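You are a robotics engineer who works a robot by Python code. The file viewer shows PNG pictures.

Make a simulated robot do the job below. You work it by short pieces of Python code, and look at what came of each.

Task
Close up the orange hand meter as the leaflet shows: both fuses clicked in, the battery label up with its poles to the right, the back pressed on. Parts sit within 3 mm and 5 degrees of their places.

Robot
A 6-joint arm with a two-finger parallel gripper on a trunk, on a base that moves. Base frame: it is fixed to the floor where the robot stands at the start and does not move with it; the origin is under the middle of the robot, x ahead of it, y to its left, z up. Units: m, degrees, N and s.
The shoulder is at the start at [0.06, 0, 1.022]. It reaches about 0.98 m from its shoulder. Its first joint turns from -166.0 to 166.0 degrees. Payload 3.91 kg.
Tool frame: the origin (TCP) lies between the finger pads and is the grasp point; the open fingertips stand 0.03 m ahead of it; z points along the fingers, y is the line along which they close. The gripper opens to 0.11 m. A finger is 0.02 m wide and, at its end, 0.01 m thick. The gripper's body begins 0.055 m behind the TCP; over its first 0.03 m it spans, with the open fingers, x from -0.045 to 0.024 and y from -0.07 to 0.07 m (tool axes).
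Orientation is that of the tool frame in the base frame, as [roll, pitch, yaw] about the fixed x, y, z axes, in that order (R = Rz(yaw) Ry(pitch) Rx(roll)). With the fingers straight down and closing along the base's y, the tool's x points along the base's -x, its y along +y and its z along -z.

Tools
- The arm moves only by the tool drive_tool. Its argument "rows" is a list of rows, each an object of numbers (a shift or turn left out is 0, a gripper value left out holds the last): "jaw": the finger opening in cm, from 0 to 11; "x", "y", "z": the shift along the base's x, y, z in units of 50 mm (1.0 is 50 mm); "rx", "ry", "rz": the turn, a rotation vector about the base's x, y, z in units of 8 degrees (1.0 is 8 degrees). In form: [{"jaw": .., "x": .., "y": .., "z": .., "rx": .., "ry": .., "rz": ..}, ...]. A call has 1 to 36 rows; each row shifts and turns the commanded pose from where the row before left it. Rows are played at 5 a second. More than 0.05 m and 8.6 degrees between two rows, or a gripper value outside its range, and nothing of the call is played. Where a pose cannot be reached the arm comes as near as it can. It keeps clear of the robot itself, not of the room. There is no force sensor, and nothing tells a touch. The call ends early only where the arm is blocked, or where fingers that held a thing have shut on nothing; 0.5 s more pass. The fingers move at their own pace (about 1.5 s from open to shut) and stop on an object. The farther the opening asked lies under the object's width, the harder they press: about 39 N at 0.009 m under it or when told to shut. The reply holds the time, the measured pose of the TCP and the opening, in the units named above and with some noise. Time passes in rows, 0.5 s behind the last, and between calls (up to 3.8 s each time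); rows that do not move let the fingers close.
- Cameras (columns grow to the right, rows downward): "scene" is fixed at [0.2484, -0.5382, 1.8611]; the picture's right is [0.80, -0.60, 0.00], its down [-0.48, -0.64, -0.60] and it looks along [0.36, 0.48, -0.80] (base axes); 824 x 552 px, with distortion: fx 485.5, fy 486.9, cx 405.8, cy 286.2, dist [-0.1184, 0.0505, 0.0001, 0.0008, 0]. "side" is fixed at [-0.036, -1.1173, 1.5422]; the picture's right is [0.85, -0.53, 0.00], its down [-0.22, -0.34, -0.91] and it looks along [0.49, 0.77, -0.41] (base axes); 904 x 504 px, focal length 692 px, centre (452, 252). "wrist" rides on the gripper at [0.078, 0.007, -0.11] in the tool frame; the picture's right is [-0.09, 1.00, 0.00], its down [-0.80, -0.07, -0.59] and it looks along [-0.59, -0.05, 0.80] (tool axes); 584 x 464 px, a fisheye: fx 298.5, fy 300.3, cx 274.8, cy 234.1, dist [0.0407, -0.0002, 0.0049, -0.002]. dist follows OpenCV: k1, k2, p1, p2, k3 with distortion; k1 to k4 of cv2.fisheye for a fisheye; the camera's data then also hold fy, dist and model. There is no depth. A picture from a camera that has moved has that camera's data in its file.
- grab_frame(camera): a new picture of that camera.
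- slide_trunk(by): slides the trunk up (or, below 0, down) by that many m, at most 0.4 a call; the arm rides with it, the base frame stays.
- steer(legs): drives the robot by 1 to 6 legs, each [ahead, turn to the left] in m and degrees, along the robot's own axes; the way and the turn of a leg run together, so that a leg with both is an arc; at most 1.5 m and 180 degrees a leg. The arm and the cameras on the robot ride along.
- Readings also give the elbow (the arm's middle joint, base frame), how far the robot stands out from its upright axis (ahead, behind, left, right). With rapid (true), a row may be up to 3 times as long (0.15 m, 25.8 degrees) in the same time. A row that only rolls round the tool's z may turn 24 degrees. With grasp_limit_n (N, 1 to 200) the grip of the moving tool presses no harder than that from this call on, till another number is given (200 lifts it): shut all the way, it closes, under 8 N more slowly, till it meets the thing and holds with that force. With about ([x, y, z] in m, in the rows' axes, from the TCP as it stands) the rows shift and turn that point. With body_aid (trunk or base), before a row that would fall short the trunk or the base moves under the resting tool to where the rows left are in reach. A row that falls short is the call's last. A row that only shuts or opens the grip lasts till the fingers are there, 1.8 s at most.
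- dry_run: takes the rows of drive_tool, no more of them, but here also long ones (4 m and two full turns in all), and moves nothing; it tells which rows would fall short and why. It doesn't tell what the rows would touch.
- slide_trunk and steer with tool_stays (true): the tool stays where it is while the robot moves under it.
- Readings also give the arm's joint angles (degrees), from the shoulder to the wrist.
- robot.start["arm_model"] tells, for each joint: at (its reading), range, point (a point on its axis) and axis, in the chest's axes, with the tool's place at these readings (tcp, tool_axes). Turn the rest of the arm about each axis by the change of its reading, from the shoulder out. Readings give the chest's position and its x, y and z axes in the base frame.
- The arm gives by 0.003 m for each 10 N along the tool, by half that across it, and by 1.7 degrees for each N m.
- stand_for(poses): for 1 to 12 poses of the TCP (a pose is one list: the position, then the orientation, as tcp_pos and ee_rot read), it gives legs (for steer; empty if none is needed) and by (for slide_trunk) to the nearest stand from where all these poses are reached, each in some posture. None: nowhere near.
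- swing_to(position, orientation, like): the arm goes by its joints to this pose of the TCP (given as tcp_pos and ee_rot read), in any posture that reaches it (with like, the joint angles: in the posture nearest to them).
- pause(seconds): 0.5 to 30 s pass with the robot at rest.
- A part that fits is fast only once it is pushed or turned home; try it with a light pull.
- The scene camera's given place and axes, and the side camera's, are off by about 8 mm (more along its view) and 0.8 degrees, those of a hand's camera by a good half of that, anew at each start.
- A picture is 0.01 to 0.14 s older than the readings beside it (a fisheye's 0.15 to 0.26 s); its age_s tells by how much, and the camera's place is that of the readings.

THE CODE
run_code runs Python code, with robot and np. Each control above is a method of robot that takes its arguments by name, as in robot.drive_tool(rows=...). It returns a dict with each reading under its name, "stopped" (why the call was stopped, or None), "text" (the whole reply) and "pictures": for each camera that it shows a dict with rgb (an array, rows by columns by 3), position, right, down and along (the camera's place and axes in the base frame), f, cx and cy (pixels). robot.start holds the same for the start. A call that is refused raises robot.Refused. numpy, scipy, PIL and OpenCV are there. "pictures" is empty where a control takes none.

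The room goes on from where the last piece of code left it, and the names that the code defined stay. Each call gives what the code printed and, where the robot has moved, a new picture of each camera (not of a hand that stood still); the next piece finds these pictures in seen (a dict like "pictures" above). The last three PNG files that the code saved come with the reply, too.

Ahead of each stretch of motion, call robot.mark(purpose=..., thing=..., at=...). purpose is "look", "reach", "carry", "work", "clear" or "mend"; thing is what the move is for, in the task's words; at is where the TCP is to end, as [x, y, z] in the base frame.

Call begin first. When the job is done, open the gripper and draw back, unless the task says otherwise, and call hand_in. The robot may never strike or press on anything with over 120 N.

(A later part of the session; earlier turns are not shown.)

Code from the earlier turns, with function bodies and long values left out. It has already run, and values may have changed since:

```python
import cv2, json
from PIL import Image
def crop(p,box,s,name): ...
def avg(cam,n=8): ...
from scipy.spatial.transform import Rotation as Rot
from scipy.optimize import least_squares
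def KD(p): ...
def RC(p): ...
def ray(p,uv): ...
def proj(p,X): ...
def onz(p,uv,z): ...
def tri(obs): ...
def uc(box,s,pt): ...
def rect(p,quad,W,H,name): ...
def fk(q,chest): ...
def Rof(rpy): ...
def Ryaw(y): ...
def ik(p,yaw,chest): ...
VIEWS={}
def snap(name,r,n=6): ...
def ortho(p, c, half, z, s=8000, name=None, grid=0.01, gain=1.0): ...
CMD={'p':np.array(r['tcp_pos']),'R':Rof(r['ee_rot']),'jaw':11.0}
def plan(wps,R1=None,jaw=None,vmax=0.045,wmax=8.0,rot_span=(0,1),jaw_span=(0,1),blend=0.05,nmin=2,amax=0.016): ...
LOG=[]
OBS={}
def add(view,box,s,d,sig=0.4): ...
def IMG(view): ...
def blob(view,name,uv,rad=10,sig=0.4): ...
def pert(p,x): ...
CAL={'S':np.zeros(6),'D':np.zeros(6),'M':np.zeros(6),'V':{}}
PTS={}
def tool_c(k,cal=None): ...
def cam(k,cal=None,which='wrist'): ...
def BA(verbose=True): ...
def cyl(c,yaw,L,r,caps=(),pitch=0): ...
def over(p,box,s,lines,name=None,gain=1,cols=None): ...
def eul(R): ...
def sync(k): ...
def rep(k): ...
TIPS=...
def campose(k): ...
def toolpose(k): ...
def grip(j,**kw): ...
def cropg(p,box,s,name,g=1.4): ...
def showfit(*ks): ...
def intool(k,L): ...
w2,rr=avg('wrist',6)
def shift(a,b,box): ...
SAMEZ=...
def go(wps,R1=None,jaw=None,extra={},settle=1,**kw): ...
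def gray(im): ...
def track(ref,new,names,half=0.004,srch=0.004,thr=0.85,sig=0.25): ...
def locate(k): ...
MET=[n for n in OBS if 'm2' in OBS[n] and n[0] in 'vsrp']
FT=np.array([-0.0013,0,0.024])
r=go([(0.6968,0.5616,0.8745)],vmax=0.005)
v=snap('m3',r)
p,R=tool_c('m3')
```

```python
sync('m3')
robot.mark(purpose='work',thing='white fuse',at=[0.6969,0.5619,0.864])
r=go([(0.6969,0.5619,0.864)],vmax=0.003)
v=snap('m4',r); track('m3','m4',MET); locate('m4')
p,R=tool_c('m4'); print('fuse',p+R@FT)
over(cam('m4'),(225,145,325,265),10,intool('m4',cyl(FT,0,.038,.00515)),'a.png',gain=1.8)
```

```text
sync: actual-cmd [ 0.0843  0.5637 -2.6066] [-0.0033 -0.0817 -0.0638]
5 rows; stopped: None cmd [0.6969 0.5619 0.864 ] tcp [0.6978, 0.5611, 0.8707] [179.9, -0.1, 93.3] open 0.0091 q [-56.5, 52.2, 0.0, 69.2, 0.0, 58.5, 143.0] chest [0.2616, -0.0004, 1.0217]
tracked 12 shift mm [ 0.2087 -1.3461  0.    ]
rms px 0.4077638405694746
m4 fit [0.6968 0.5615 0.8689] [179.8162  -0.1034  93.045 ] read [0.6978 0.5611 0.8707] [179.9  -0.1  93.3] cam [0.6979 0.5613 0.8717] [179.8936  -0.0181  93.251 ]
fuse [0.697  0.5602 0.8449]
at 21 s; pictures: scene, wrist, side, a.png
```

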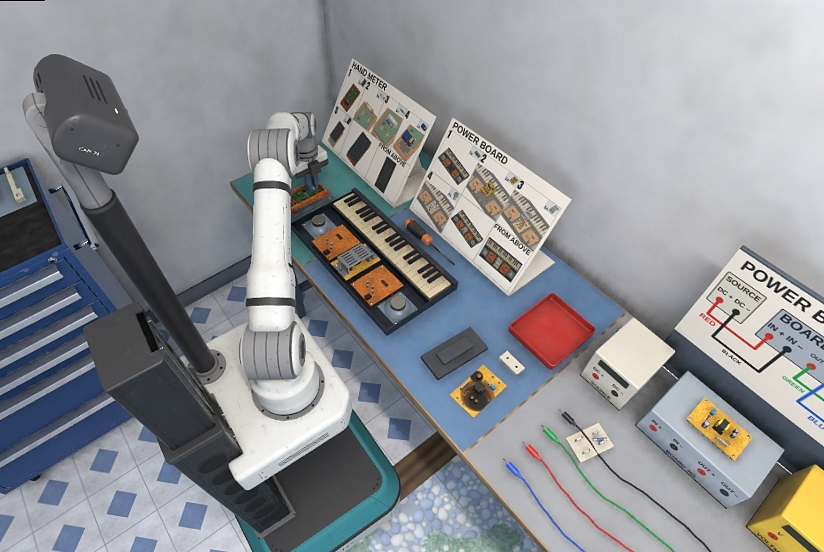

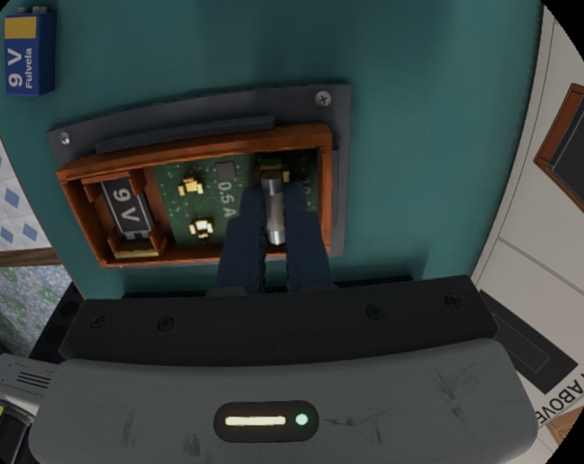

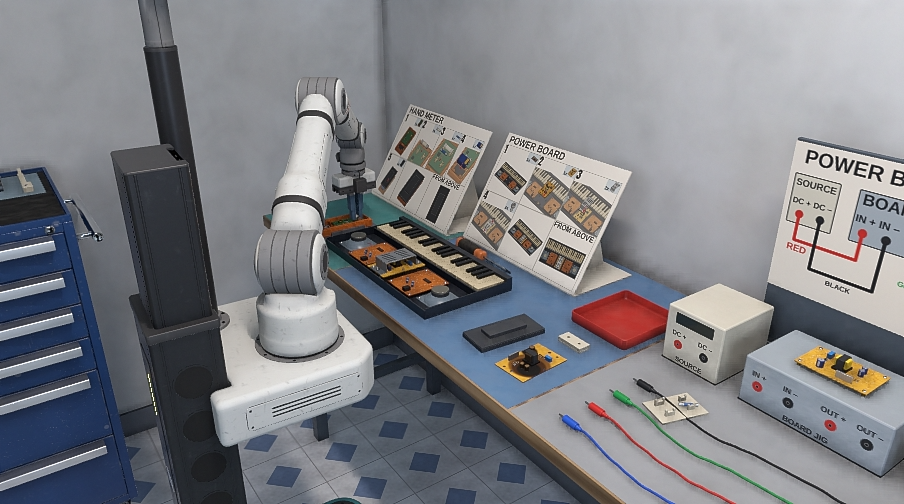

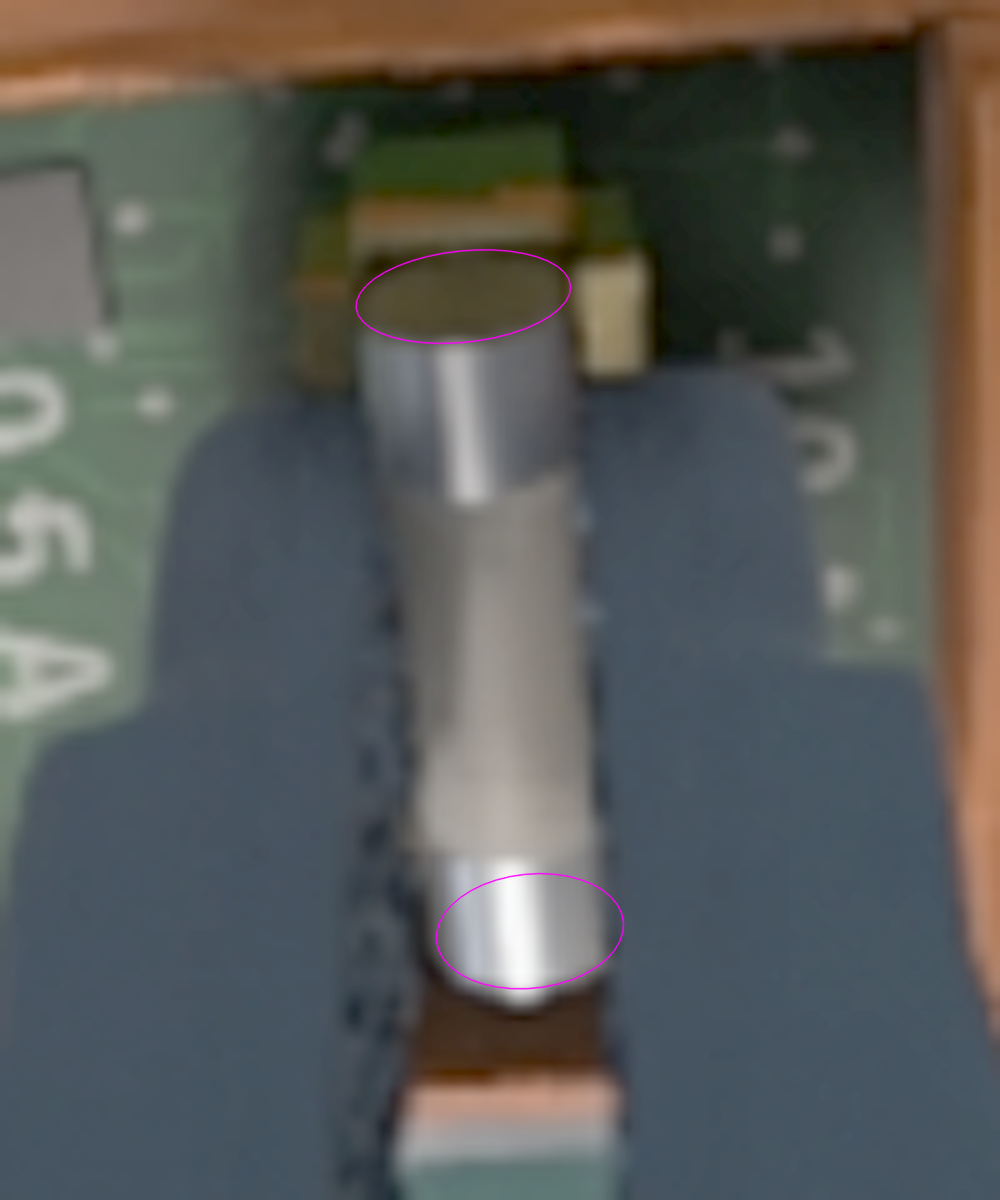

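```python
import inspect
VP={k:(np.array([0,0,0.0012]),np.array([.0008,.0008,.002])) for k in ('wf1','wf2','wf3','m1','m2')}
VP['stand']=(np.zeros(3),np.array([.002,.0007,.0007])); VP['wf1']=(np.array([0,.001,.0005]),np.array([.0008,.002,.001])); VP['m1']=(np.array([0,0,.002]),np.array([.001,.001,.003]))
def toolpose(k):
    rr=VIEWS[k]['r']; p,R=np.array(rr['tcp_pos']),Rof(rr['ee_rot']); pc,Rc=campose(k)
    return 0.7*p+0.3*pc, Rot.from_matrix([R,Rc]).mean().as_matrix()
def BA(verbose=True,nfev=25):
    names=[n for n in OBS if len(OBS[n])>1]
    vs=sorted({k for n in names for k in OBS[n] if k not in('S','D')}|{t[0] for t in TIPS})
    X0=[PTS[n] if n in PTS else tri([(cam(k),o[0]) for k,o in OBS[n].items()])[0] for n in names]
    x0=np.r_[CAL['S'],CAL['D'],CAL['M'],CAL['T'],np.ravel([CAL['V'].get(k,np.zeros(6)) for k in vs]),np.ravel(X0)]
    byv={k:[(i,)+OBS[n][k] for i,n in enumerate(names) if k in OBS[n]] for k in ['S','D']+vs}
    byv={k:(np.array([a[0] for a in l]),np.array([a[1] for a in l]),np.array([a[2] for a in l])) for k,l in byv.items() if l}
    G=[[names.index(n) for n in g if n in names] for g in SAMEZ]; FL=[i for i,n in enumerate(names) if n.startswith('fl')]
    def un(x):
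        cal={'S':x[:6],'D':x[6:12],'M':x[12:18],'T':x[18:20],'V':{k:x[20+6*i:26+6*i] for i,k in enumerate(vs)}}
        return cal,x[20+6*len(vs):].reshape(-1,3)
    cache={}
    def cc(k,cal):
        key=(k,cal[k].tobytes()) if k in('S','D') else (k,cal['M'].tobytes(),cal['V'][k].tobytes())
        if key not in cache: cache[key]=(cam(k,cal),None if k in('S','D') else tool_c(k,cal))
        return cache[key]
    def f(x):
        cal,X=un(x); out=[]
        for k,(idx,uv,sg) in byv.items(): out.append(((proj(cc(k,cal)[0],X[idx])-uv)/sg[:,None]).ravel())
        for k,w,sx,sy,o,uv,sg in TIPS:
            p,R=cc(k,cal)[1]; c=cc(k if w=='wrist' else 'D' if w=='side' else 'S',cal)[0]
            out.append((proj(c,p+R@[sx*(.01+cal['T'][0]),sy*(o/2+cal['T'][1]),.03])[0]-uv)/sg)
        for k in 'SD': out+= [cal[k][:3]/.008,cal[k][3:]/np.radians(.7)]
        out+=[cal['M'][:3]/.004,cal['M'][3:]/np.radians(.4),cal['T']/[.0005,.0005]]
        for k in vs:
            m,s=VP.get(k,(0,0.0006)); out+=[(cal['V'][k][:3]-m)/s,cal['V'][k][3:]/np.radians(0.15 if k in VP else 0.08)]
        out.append(X[FL,2]/.002)
        for g in G:
            if len(g)>1: z=X[g,2]; out.append((z-z.mean())/.0002)
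        return np.concatenate(out)
    s=least_squares(f,x0,x_scale=1e-3,loss='soft_l1',f_scale=2,max_nfev=nfev)
    cal,X=un(s.x); V=dict(CAL['V']); V.update(cal['V']); CAL.update(cal); CAL['V']=V; PTS.update(dict(zip(names,X)))
    sd=np.sqrt(np.diag(np.linalg.inv(s.jac.T@s.jac)))
    print('cost',s.cost,'dof',len(s.fun)-len(s.x))
    for i,k in enumerate('SDM'): print(k,cal[k][:3]*1000,np.degrees(cal[k][3:]),'sd',np.round(sd[6*i:6*i+3]*1000,1),np.round(np.degrees(sd[6*i+3:6*i+6]),2))
    print('T',cal['T']*1000)
    for k in vs: print(k,np.round(cal['V'][k][:3]*1000,2),np.round(np.degrees(cal['V'][k][3:]),2))
    for i,n in enumerate(names):
        e={k:np.round(proj(cam(k),X[i])[0]-o[0],1).tolist() for k,o in OBS[n].items()}
        if verbose is True or (verbose and n.startswith(verbose)): print(n,X[i],np.round(sd[20+6*len(vs)+3*i:][:3]*1000,1),e)
for k in ('m3','m4'): track('m2',k,['kbLn','kbLf','kbRn','kbRf','kbRe','kbLe','bo1','bo2'])
BA(('r','k','v1','p','s','cN','yN'))
showfit('wf4','m1','m2','m3','m4')
for box in [(262,175,283,200),(266,226,285,247)]: print(shift(VIEWS['m3']['wrist'],VIEWS['m4']['wrist'],box))
ims=[over(VIEWS[k]['wrist'],(248,143,298,203),11,[],gain=2.0) for k in ('m2','m3','m4')]
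Image.fromarray(np.hstack(ims)).save('a.png')
```

```text
tracked 8 shift mm [-0.3008  0.1456  0.    ]
tracked 8 shift mm [-0.0834 -0.7529  0.    ]
cost 74.13684268063017 dof 339
S [ 3.7881  5.0635 -0.1793] [-0.0434 -0.7076  1.09  ] sd [3.4 2.3 2.5] [0.1  0.17 0.08]
D [ 1.2946 16.8575  2.8064] [-0.2632  0.1434 -0.1687] sd [3.6 1.8 4.1] [0.1  0.19 0.11]
M [ 1.0078 -0.8359  3.8163] [-0.3437 -0.086   0.0537] sd [0.5 0.3 0.5] [0.08 0.13 0.08]
T [-0.4916  0.7417]
m1 [-0.34 -0.31  2.13] [-0.03  0.03  0.  ]
m2 [ 0.87 -0.68  2.01] [-0.03  0.1   0.1 ]
m3 [0.08 0.52 0.23] [-0.01  0.01  0.06]
m4 [-0.56  0.07 -0.2 ] [ 0.03 -0.05 -0.12]
stand [ 1.54 -0.04  0.02] [-0.07 -0.01  0.04]
start [ 0.14 -0.09 -0.04] [ 0.   -0.01 -0.03]
wf1 [0.37 1.24 0.02] [0.02 0.1  0.46]
wf2 [ 0.18 -0.04  2.59] [-0.05 -0.1   0.  ]
wf3 [-0.63 -0.02  0.15] [0.01 0.03 0.01]
wf4 [-0.15 -0.05  0.04] [ 0.01 -0.01 -0.04]
cNL [ 0.7622 -0.4498  0.824 ] [0.4 0.5 0.7] {'S': [0.3, -0.1], 'D': [0.7, 0.3], 'wf1': [-0.0, 0.0], 'stand': [-0.2, 0.6], 'wf2': [-0.2, -0.2], 'wf3': [0.0, 0.0], 'wf4': [-0.1, -0.1]}
cNR [ 0.7483 -0.5075  0.824 ] [0.5 0.6 0.7] {'S': [-0.4, -0.2], 'D': [-0.0, -0.2], 'wf1': [0.1, 0.2]}
yNL [ 0.6187 -0.2147  0.8226] [0.7 0.8 0.7] {'stand': [-0.3, 0.2], 'D': [-0.0, -0.1], 'S': [-0.3, -0.1]}
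yNR [ 0.6274 -0.2913  0.8227] [0.7 0.8 0.7] {'stand': [0.0, -0.0], 'D': [-0.0, 0.0], 'S': [0.1, -0.0]}
sNR [0.5783 0.5039 0.8245] [0.7 0.7 0.8] {'S': [0.1, 0.1], 'stand': [-0.3, -0.2], 'start': [-0.2, 0.8], 'm1': [-0.1, -0.1]}
sFR [0.7273 0.5113 0.8244] [0.5 0.7 0.8] {'S': [-0.0, -0.0], 'stand': [0.3, 0.0], 'm1': [0.0, 0.1]}
sNL [0.5733 0.6029 0.8245] [0.7 0.5 0.8] {'S': [-0.0, -0.3], 'stand': [0.7, 0.3], 'start': [-0.3, -0.7], 'm1': [-0.5, 0.1], 'm2': [-0.3, -0.1], 'm3': [0.2, -0.4], 'm4': [0.1, 0.4]}
rNL [0.5742 0.5896 0.843 ] [0.7 0.5 0.9] {'m1': [0.2, -0.1], 'S': [0.2, -0.2], 'stand': [-0.4, -0.0], 'D': [-0.6, 0.3], 'm2': [-0.0, -0.2], 'm3': [-0.1, 0.1]}
rNR [0.5771 0.5181 0.8429] [0.7 0.8 0.9] {'m1': [-0.2, -0.1], 'm2': [0.0, -0.1], 'm3': [0.0, 0.1]}
pNL [0.5595 0.6088 0.8236] [0.9 0.5 1. ] {'m1': [-0.2, -0.3], 'S': [0.3, 0.1], 'stand': [-0.0, -0.0], 'm2': [0.0, -0.3], 'm3': [0.1, -0.2], 'm4': [-0.0, 0.8]}
pNR [0.5643 0.4978 0.8222] [0.8 0.8 1.1] {'m1': [0.0, 0.0], 'S': [-0.6, 0.3], 'stand': [-0.0, 0.3]}
v1 [0.6356 0.5711 0.8349] [0.6 0.6 1.1] {'m1': [0.2, 0.1], 'm2': [0.0, 0.1], 'm3': [-0.0, 0.1], 'm4': [-0.0, -0.2]}
sFL [0.7237 0.6103 0.8245] [0.4 0.5 0.9] {'m1': [-0.4, 0.2], 'm2': [-0.4, 0.3], 'm3': [0.4, -0.2]}
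rFL [0.7256 0.5978 0.843 ] [0.4 0.5 0.9] {'m1': [-0.3, -0.0], 'S': [-0.1, -0.3], 'stand': [-0.4, -0.4], 'D': [0.7, 0.2], 'm2': [-0.1, -0.5], 'm3': [-0.1, 0.0], 'm4': [0.2, 0.2]}
rFR [0.729  0.5258 0.843 ] [0.4 0.7 0.9] {'m1': [-0.0, 0.1], 'S': [-0.5, 0.2], 'stand': [0.0, 0.0], 'D': [0.0, -0.2], 'm2': [0.1, -0.1]}
v11 [0.6794 0.5678 0.8349] [0.4 0.7 1.1] {'m1': [0.1, -0.0], 'm2': [-0.1, 0.0]}
v12 [0.7131 0.5757 0.8349] [0.4 0.6 1.1] {'m1': [0.0, -0.1], 'm2': [-0.0, 0.1]}
kwLn [0.6893 0.5744 0.8419] [0.4 0.9 2.1] {'m1': [0.1, 0.1], 'm2': [-0.1, -0.1]}
kwLf [0.7037 0.5753 0.8419] [0.4 0.9 2.1] {'m1': [-0.2, -0.1], 'm2': [0.1, 0.0]}
kbLn [0.6484 0.5695 0.8404] [0.5 0.7 1.2] {'m1': [0.2, 0.0], 'm2': [-0.0, 0.1], 'm3': [-0.0, 0.1], 'm4': [-0.0, -0.1]}
kbLf [0.6586 0.5699 0.8404] [0.5 0.7 1.2] {'m1': [-0.6, -0.2], 'm2': [0.1, 0.1], 'm3': [0.1, 0.0], 'm4': [0.1, -0.0]}
kbRn [0.6495 0.5443 0.8404] [0.5 0.8 1.2] {'m1': [0.1, 0.2], 'm2': [-0.0, 0.0], 'm3': [0.1, 0.1], 'm4': [-0.1, -0.2]}
kbRf [0.6603 0.5449 0.8404] [0.5 0.8 1.2] {'m1': [-0.3, -0.3], 'm2': [0.1, 0.0], 'm3': [0.0, -0.0], 'm4': [0.1, 0.1]}
kbRe [0.6553 0.5402 0.8416] [0.6 1.1 1.5] {'m1': [-0.1, -0.0], 'm2': [0.1, 0.0], 'm3': [-0.1, -0.0], 'm4': [0.0, 0.0]}
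kbLe [0.6539 0.5763 0.8422] [0.6 0.8 1.7] {'m1': [-0.0, -0.0], 'm2': [0.1, 0.0], 'm3': [-0.0, 0.0], 'm4': [0.0, -0.0]}
v14 [0.6474 0.558  0.8349] [0.5 0.7 1.1] {'m2': [-0.0, 0.1], 'm1': [0.2, -0.0], 'm3': [-0.0, 0.1], 'm4': [-0.1, -0.1]}
v15 [0.6792 0.5786 0.8349] [0.4 0.6 1.1] {'m2': [0.0, 0.1], 'm1': [0.1, -0.1], 'm3': [-0.2, -0.0], 'm4': [0.1, 0.0]}
v16 [0.7194 0.5522 0.8349] [0.4 0.7 1.1] {'m2': [0.5, -0.2], 'm1': [0.6, -0.1], 'm3': [-0.3, -0.3], 'm4': [-0.1, 0.5]}
v17 [0.7192 0.5428 0.8349] [0.4 0.8 1.1] {'m2': [-0.1, -0.0], 'm1': [0.1, 0.0]}
v18 [0.7133 0.5814 0.8349] [0.4 0.6 1.1] {'m2': [-0.0, -0.1], 'm1': [-0.0, 0.1], 'm3': [-0.1, -0.1], 'm4': [0.2, 0.1]}
wf4 fit [ 0.7774 -0.4823  0.8622] [-179.9688   -0.1321   76.3256] read [ 0.7776 -0.4823  0.8622] [-179.9583   -0.124    76.3662] cam [ 0.7766 -0.4818  0.8633] [-179.9166   -0.1481   76.4323]
m1 fit [0.6966 0.5603 0.9504] [179.8859   0.031   92.8956] read [0.6969 0.5606 0.9483] [179.8493  -0.002   92.8906] cam [0.6964 0.5607 0.9482] [179.8987  -0.004   92.8811]
m2 fit [0.6963 0.5603 0.8838] [179.9176   0.1161  92.9615] read [0.6954 0.561  0.8818] [179.8198   0.09    92.8583] cam [0.6953 0.5618 0.8812] [179.8395  -0.02    92.9166]
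m3 fit [0.6973 0.5617 0.8736] [179.7877   0.1159  92.8917] read [0.6972 0.5612 0.8734] [179.775    0.1023  92.8302] cam [0.6967 0.563  0.874 ] [179.75     0.0046  92.8605]
m4 fit [0.6973 0.5612 0.8708] [179.843   -0.0876  93.157 ] read [0.6978 0.5611 0.871 ] [179.8968  -0.0591  93.2755] cam [0.6979 0.5613 0.8717] [179.8936  -0.0181  93.251 ]
(0.992, array([ 0.0605, -0.1135], dtype=float32))
(1.0, array([-0.0207,  0.0011], dtype=float32))
at 21 s; pictures: a.png
```

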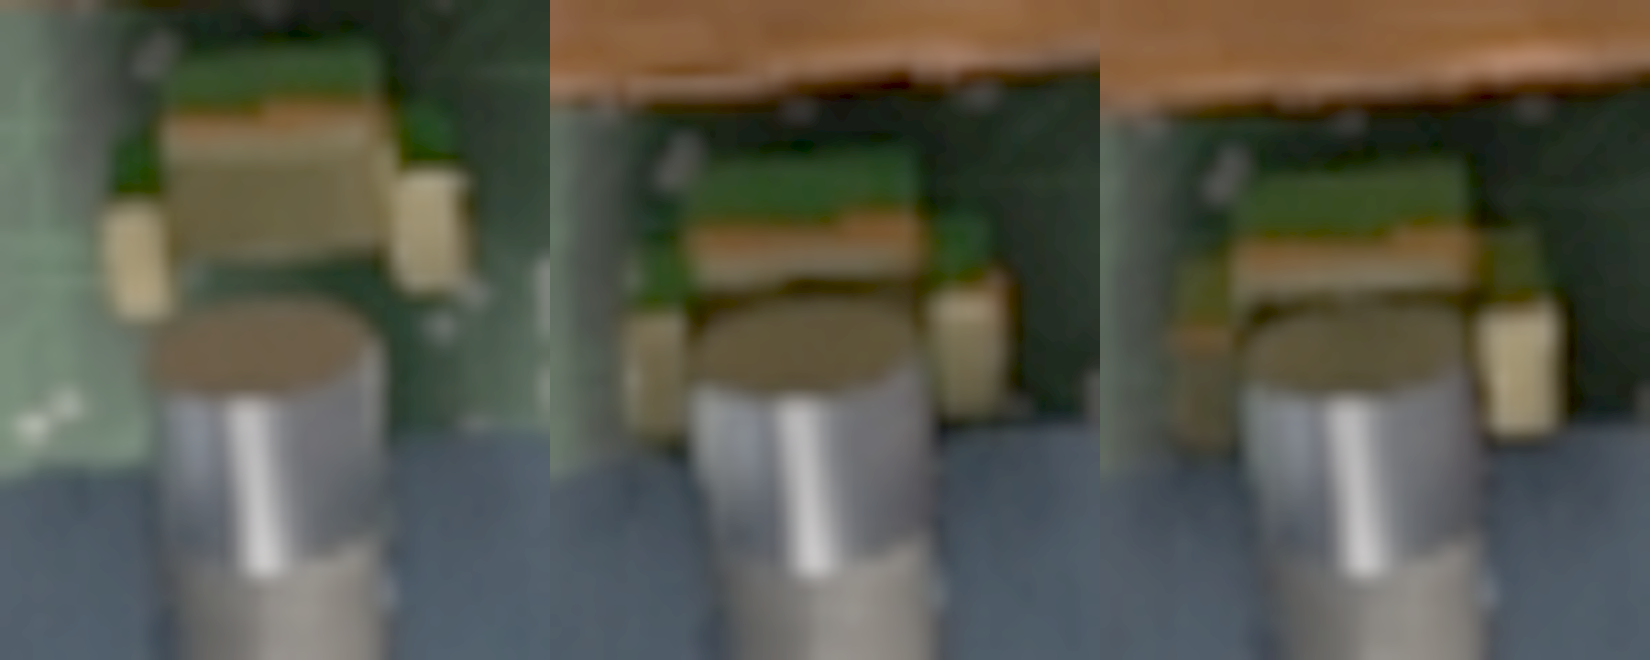

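```python
MET=[n for n in OBS if 'm2' in OBS[n] and (n[0]=='v' or n[:2] in('kb','bo'))]
robot.mark(purpose='work',thing='white fuse',at=[0.6969,0.5615,0.865])
r=go([CMD['p']+[0,0,-0.0045]],vmax=0.002)
v=snap('m5',r); track('m4','m5',MET); locate('m5')
p,R=tool_c('m5'); print('fuse',p+R@FT)
for box in [(262,175,283,200),(266,226,285,247)]: print(shift(VIEWS['m3']['wrist'],VIEWS['m5']['wrist'],box))
ims=[over(VIEWS[k]['wrist'],(240,143,310,255),10,[],gain=2.0) for k in ('m4','m5')]
Image.fromarray(np.hstack(ims)).save('a.png')
```

```text
5 rows; stopped: None cmd [0.6969 0.5619 0.8595] tcp [0.6966, 0.562, 0.8689] [179.9, 0.0, 93.3] open 0.0091 q [-56.6, 52.7, 0.0, 68.9, -0.1, 58.5, 143.1] chest [0.2619, -0.0, 1.0208]
tracked 16 shift mm [-0.6752 -0.1683  0.    ]
rms px 0.11580941796508433
m5 fit [0.6974 0.5617 0.8681] [179.9099  -0.0169  93.1335] read [0.6969 0.5618 0.8685] [179.9357  -0.0194  93.2753] cam [0.6976 0.5615 0.8676] [179.9714  -0.0388  93.2505]
fuse [0.6975 0.5604 0.8441]
(0.983, array([ 0.1091, -0.0567], dtype=float32))
(0.989, array([-0.0404, -0.0418], dtype=float32))
at 22 s; pictures: scene, wrist, side, a.png
```

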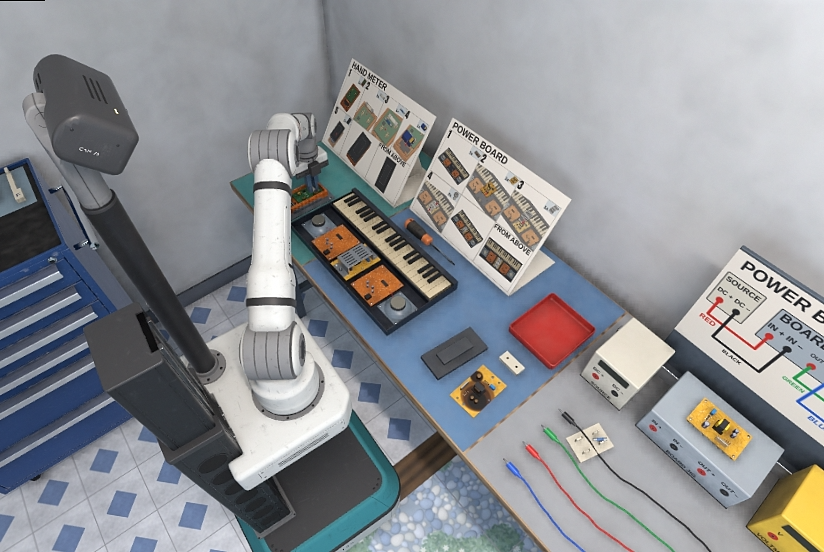

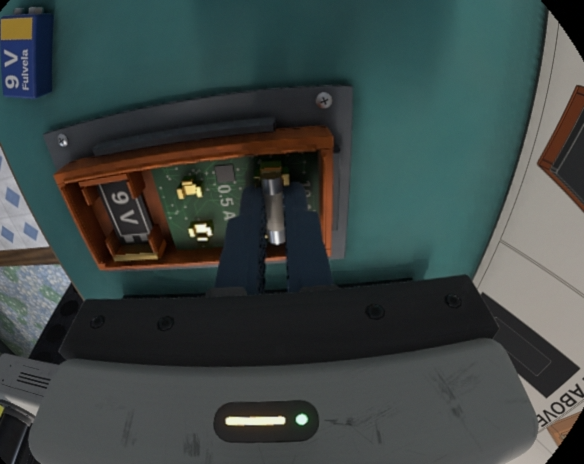

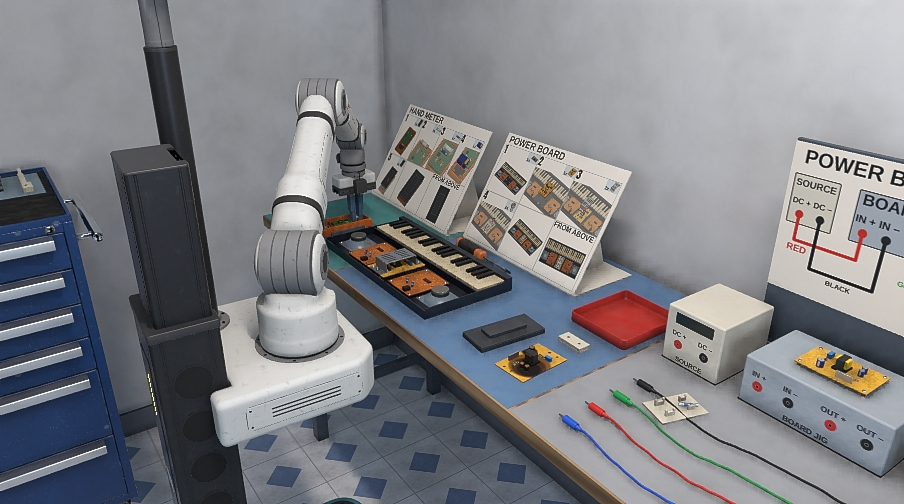

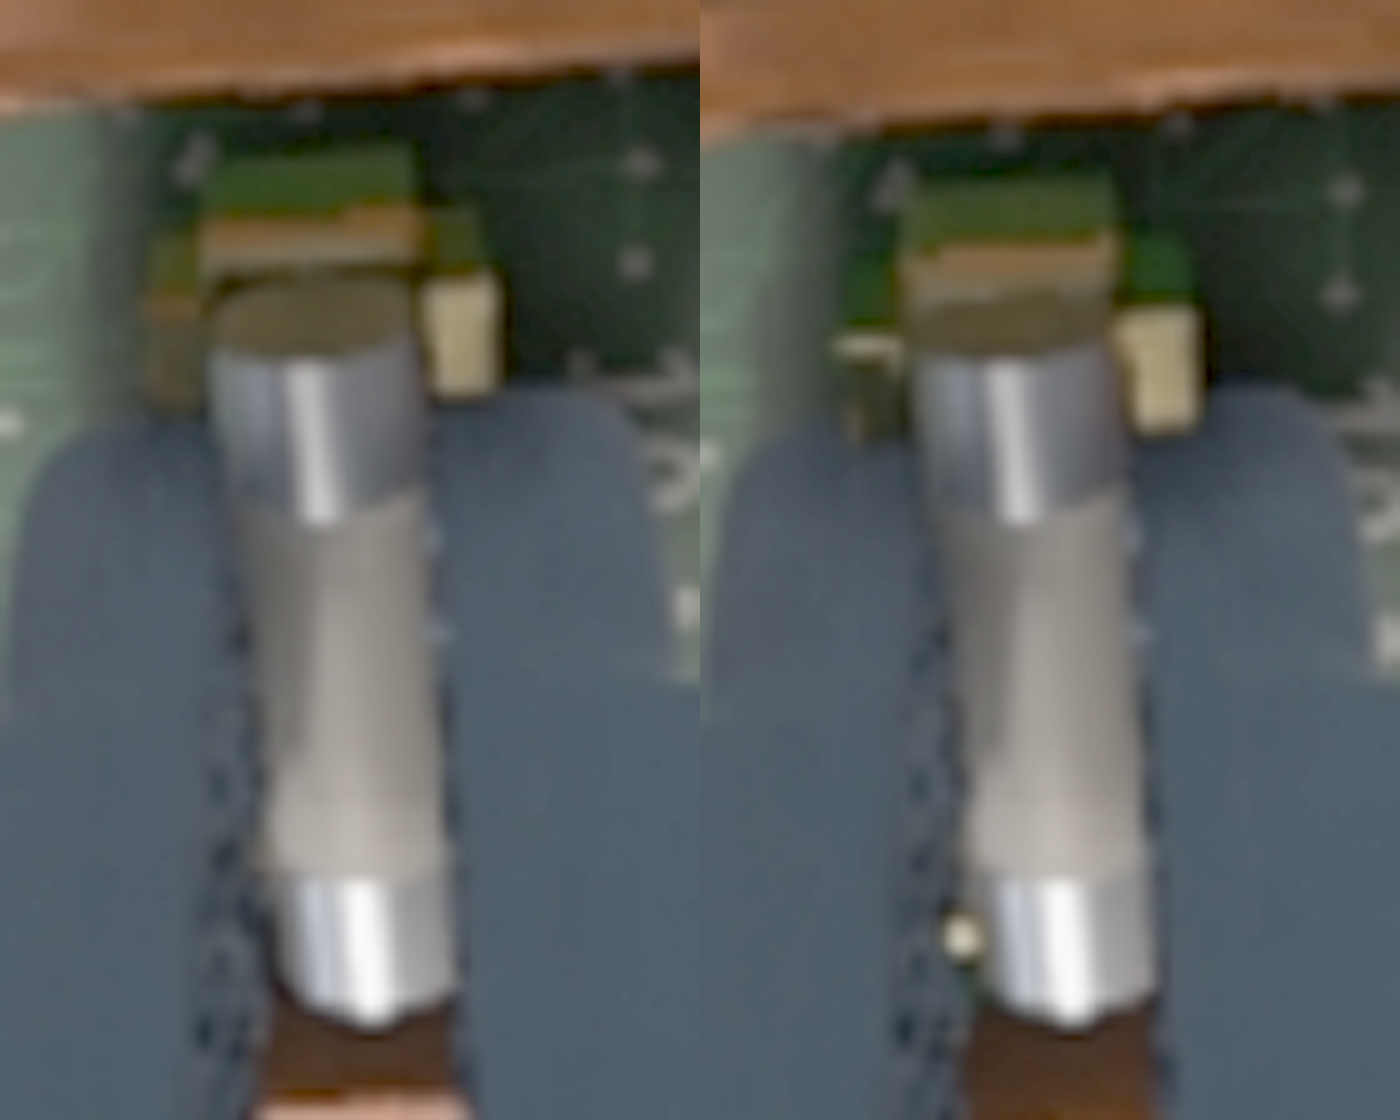

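```python
robot.mark(purpose='work',thing='white fuse',at=[0.6972,0.5617,0.869])
r=go([CMD['p']+[0,0,0.0082]],vmax=0.004)
v=snap('m6',r); track('m5','m6',MET); locate('m6')
p,R=tool_c('m6'); print('fuse',p+R@FT)
for box in [(262,175,283,200),(266,226,285,247)]: print(shift(VIEWS['m5']['wrist'],VIEWS['m6']['wrist'],box))
print('board',shift(VIEWS['m5']['wrist'],VIEWS['m6']['wrist'],(210,135,325,172)))
ims=[over(VIEWS[k]['wrist'],(240,143,310,255),10,[],gain=2.0) for k in ('m5','m6')]
Image.fromarray(np.hstack(ims)).save('a.png')
```

```text
5 rows; stopped: None cmd [0.6969 0.5619 0.8677] tcp [0.6968, 0.5615, 0.869] [-180.0, -0.1, 93.1] open 0.0091 q [-56.5, 52.4, 0.0, 69.3, 0.1, 58.4, 143.0] chest [0.2618, -0.0005, 1.0207]
tracked 16 shift mm [-0.4278 -0.4357  0.    ]
rms px 0.09651035650427722
m6 fit [0.6974 0.5615 0.8681] [-179.9895   -0.0566   93.1632] read [0.6972 0.5615 0.8689] [179.9898  -0.0625  93.1182] cam [0.6983 0.5616 0.8687] [179.9797  -0.025   93.1365]
fuse [0.6974 0.5603 0.8441]
(0.994, array([ 0.0299, -0.0101], dtype=float32))
(1.0, array([-0.0039, -0.0078], dtype=float32))
board (0.993, array([ 0.158 , -0.0482], dtype=float32))
at 23 s; pictures: scene, wrist, side, a.png
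```

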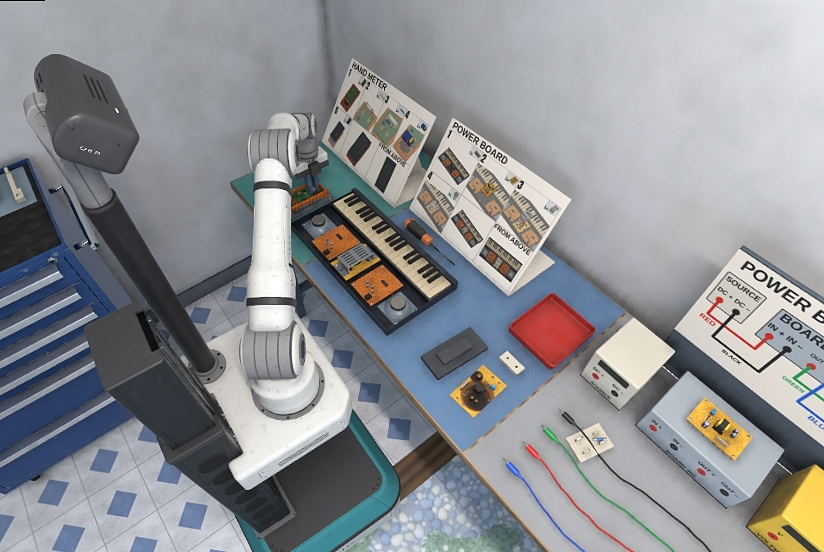

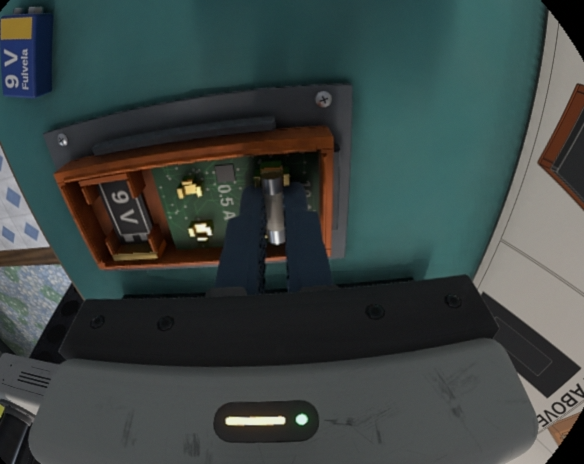

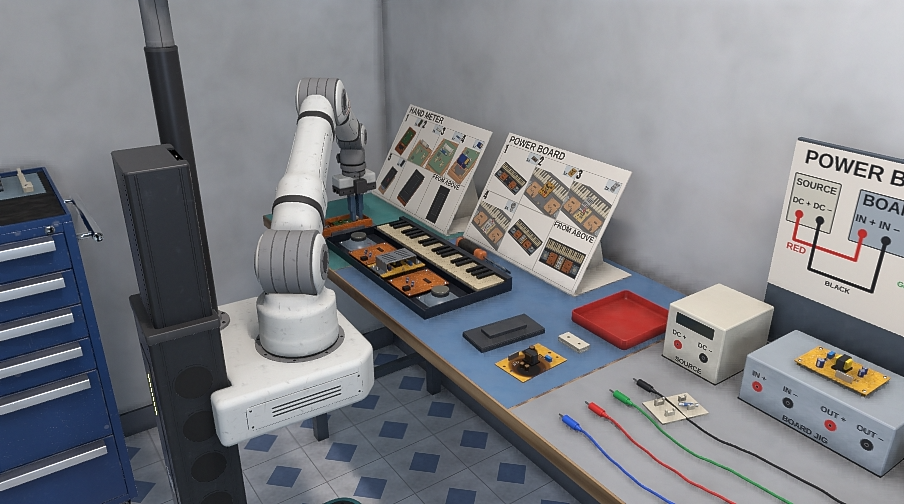

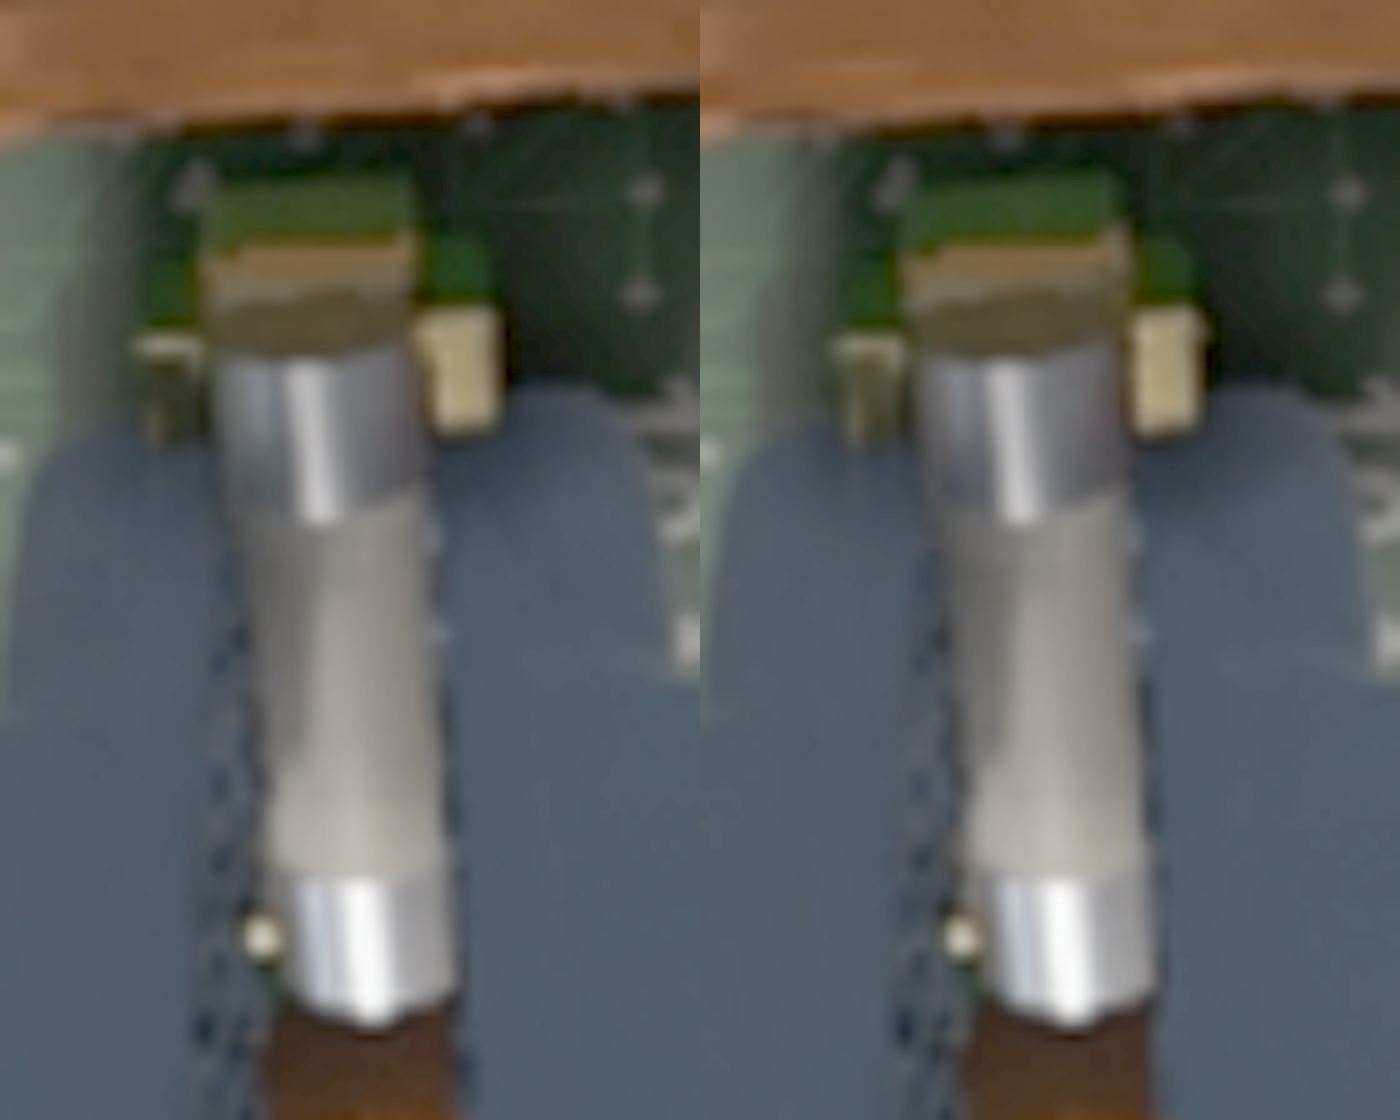

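```python
robot.mark(purpose='clear',thing='white fuse',at=[0.6972,0.5617,0.870])
r=grip(1.7)
v=snap('m7',r); track('m6','m7',MET); locate('m7')
ims=[over(VIEWS[k]['wrist'],(240,143,310,255),10,[],gain=2.0) for k in ('m6','m7')]
Image.fromarray(np.hstack(ims)).save('a.png')
def ortho_m(p,c,half,z,s,yaw,gain=1):
    # meter-aligned top view: up=+u, left=+v
    hx,hy=half; H=int(2*hx*s);W=int(2*hy*s)
    us=hx-(np.arange(H)+.5)/s; vs=hy-(np.arange(W)+.5)/s
    U,V=np.meshgrid(us,vs,indexing='ij'); a=np.radians(yaw)
    X=c[0]+U*np.cos(a)-V*np.sin(a); Y=c[1]+U*np.sin(a)+V*np.cos(a)
    uv=proj(p,np.c_[X.ravel(),Y.ravel(),np.full(X.size,z)]).astype(np.float32).reshape(H,W,2)
    im=cv2.remap(p['rgb'],uv[...,0],uv[...,1],cv2.INTER_CUBIC)
    if gain!=1: im=(255*(im/255.)**(1/gain)).astype(np.uint8)
    st=5 if s>=9000 else 10
    for m in range(-200,201,st):
        j=int((hy-m/1000)*s); i=int((hx-m/1000)*s)
        if 0<=j<W: cv2.line(im,(j,0),(j,10),(255,255,0),1); cv2.putText(im,str(m),(j-10,22),0,.4,(255,255,0),1); cv2.line(im,(j,H//2-4),(j,H//2+4),(255,0,255),1)
        if 0<=i<H: cv2.line(im,(0,i),(10,i),(255,255,0),1); cv2.putText(im,str(m),(12,i+4),0,.4,(255,255,0),1); cv2.line(im,(W//2-4,i),(W//2+4,i),(255,0,255),1)
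    return im
MC=np.mean([PTS[n] for n in ('rNL','rNR','rFL','rFR')],0)
d=PTS['rFL']+PTS['rFR']-PTS['rNL']-PTS['rNR']; MY=np.degrees(np.arctan2(d[1],d[0])); print(MC,MY)
def m2w(u,v,z): a=np.radians(MY); return np.array([MC[0]+u*np.cos(a)-v*np.sin(a),MC[1]+u*np.sin(a)+v*np.cos(a),z])
def w2m(X): a=np.radians(MY); d=np.array(X)-MC; return np.array([d[0]*np.cos(a)+d[1]*np.sin(a),-d[0]*np.sin(a)+d[1]*np.cos(a),X[2]])
Image.fromarray(np.vstack([ortho_m(cam(k),m2w(.003,0,0),(.012,.038),0.8349,16000,MY,1.2) for k in ('m1','m2','m5')])).save('b.png')
```

```text
grip None 0.017 [0.698, 0.5595, 0.8687] [-180.0, -0.1, 93.1]
tracked 14 shift mm [0.4141 0.1503 0.    ]
rms px 0.09874039657394917
m7 fit [0.6975 0.5597 0.8695] [-179.8914   -0.1041   93.1642] read [0.6979 0.5598 0.8695] [-179.9106   -0.0941   93.1485] cam [0.6976 0.5607 0.8713] [-179.8211   -0.0883   93.1971]
[0.6515 0.5578 0.843 ] 2.9978794075999673
at 23 s; pictures: scene, wrist, side, a.png, b.png
```

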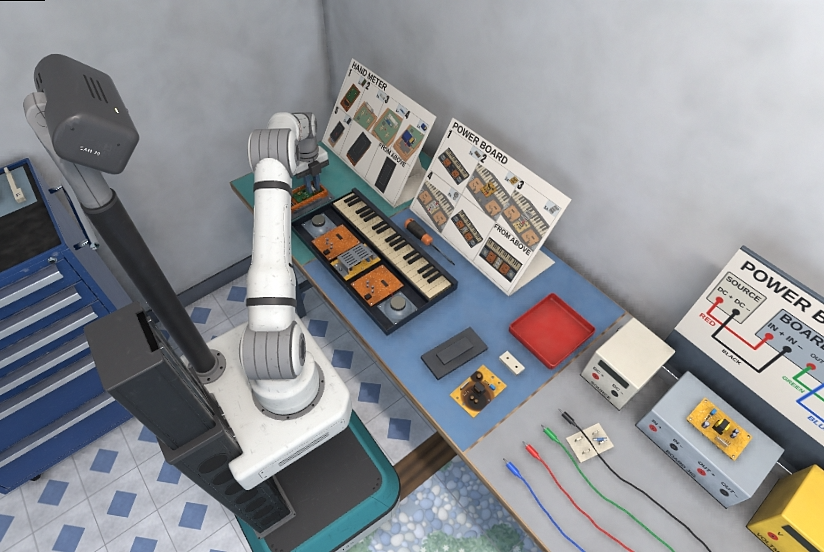

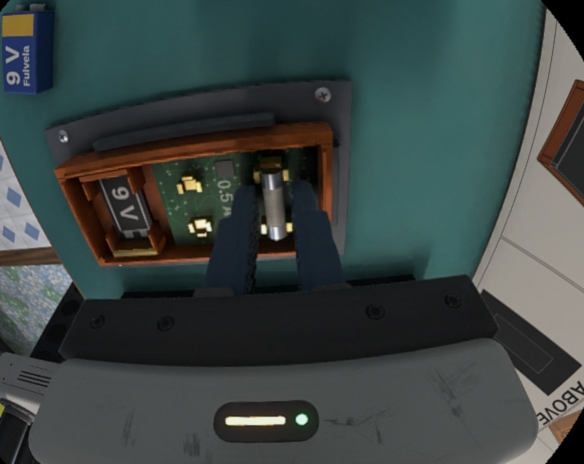

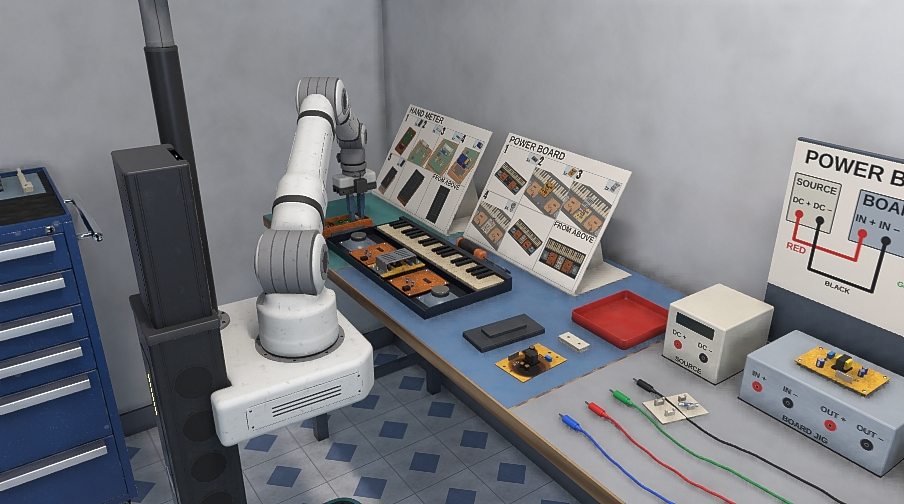

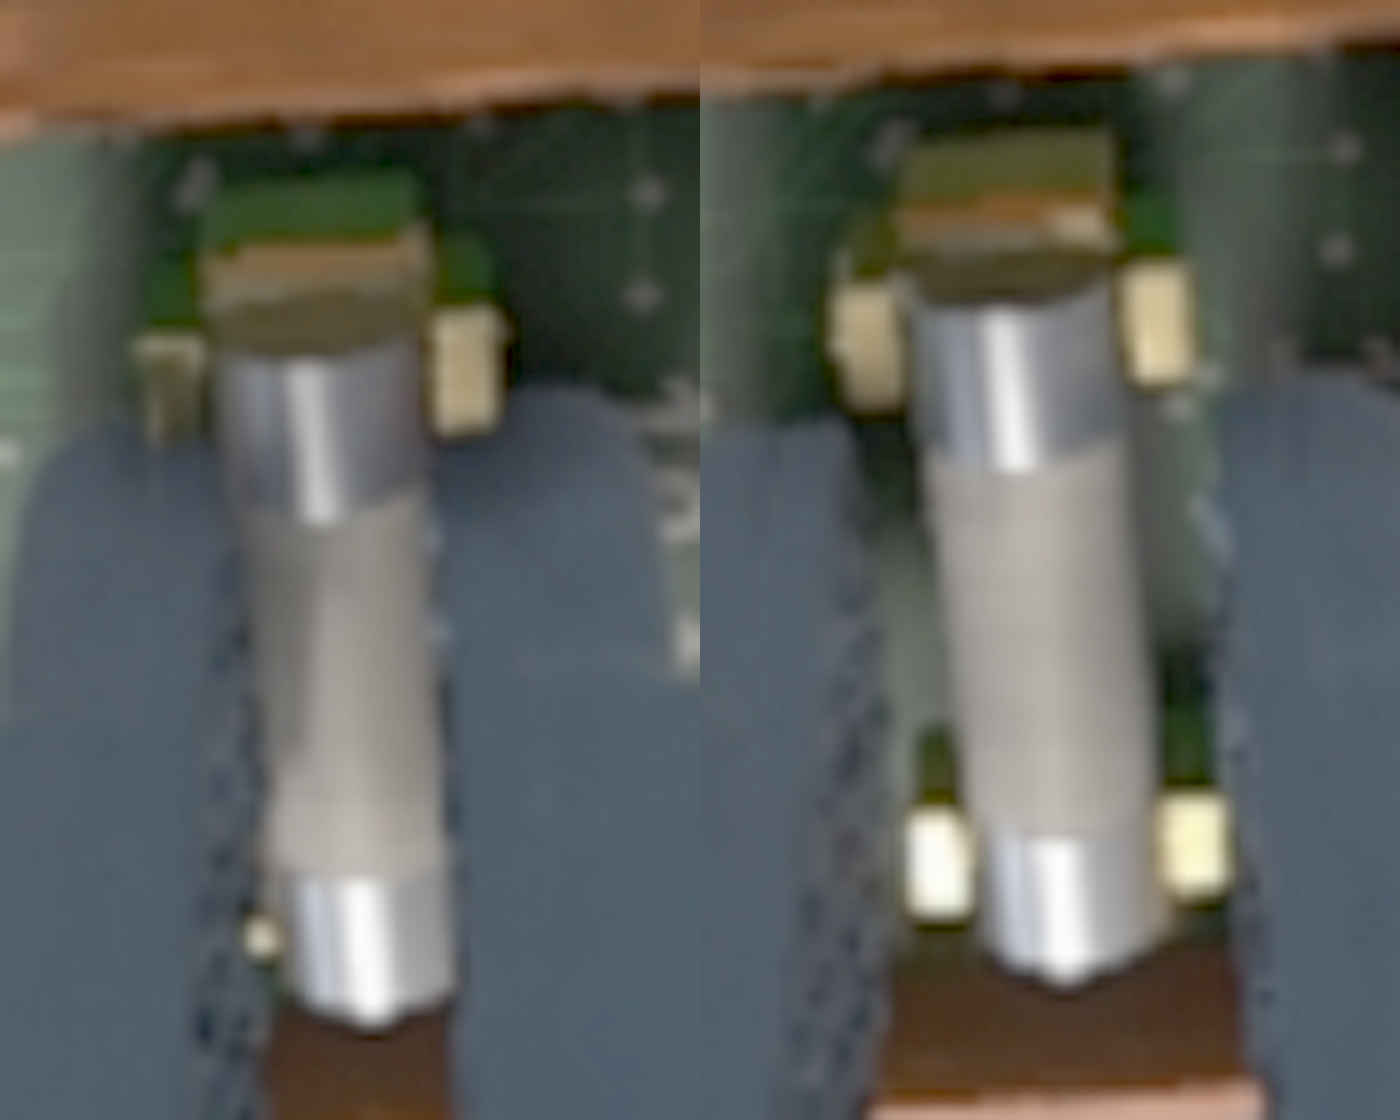

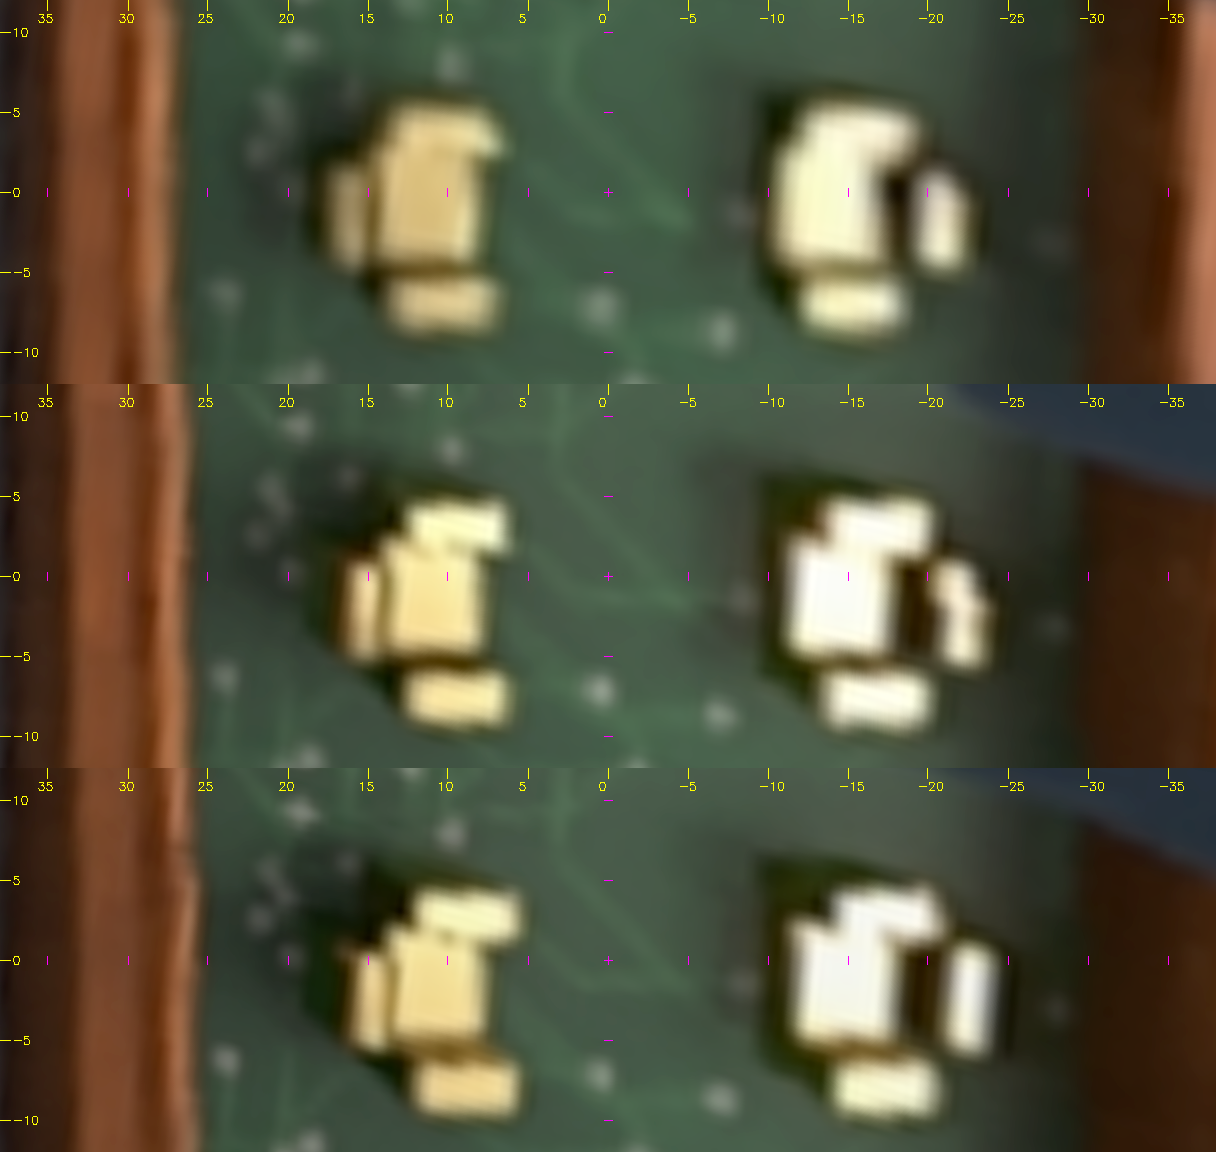

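```python
c=cam('wf4')
E=onz(c,[uc((205,130),6,p) for p in [(752,362),(1068,452)]],0.8272); BF=E.mean(0); BY=np.degrees(np.arctan2(*(E[1]-E[0])[1::-1])); print(BF,BY,np.linalg.norm(E[0]-E[1]))
over(c,(310,155,400,235),10,cyl(BF,BY,.032,.00315),'c.png')
sync('m7')
wps=[(0.6975,0.5597,1.0),(0.72,0.0,1.02),(BF[0],BF[1],1.0),(BF[0],BF[1],0.93)]
rows,_,_=plan(wps,Ryaw(BY+270),4.2,rot_span=(.08,.88),jaw_span=(.1,1),blend=0.08); print(len(rows),robot.dry_run(rows=rows)['text'])
robot.mark(purpose='reach',thing='blue fuse',at=[BF[0],BF[1],0.93])
r=go(wps,Ryaw(BY+270),4.2,rot_span=(.08,.88),jaw_span=(.1,1),blend=0.08,settle=2)
v=snap('b1',r)
crop(v['wrist'],(210,60,400,220),7,'a.png')
crop(v['side'],(630,300,790,440),7,'b.png')
```

```text
[ 0.8208 -0.4983  0.8272] -34.444458730798154 0.03331044604834231
sync: actual-cmd [ 0.6199 -2.1682  1.8468] [0.2712 0.3705 0.3609]
31 every row is in reach
33 rows; stopped: None cmd [ 0.8208 -0.4983  0.93  ] tcp [0.8212, -0.4968, 0.9318] [-179.9, 0.1, -124.2] open 0.0423 q [44.6, 53.5, 0.0, 56.7, 0.2, 69.7, -100.7] chest [0.2617, -0.001, 1.0209]
at 30 s; pictures: scene, wrist, side, c.png, a.png, b.png
```

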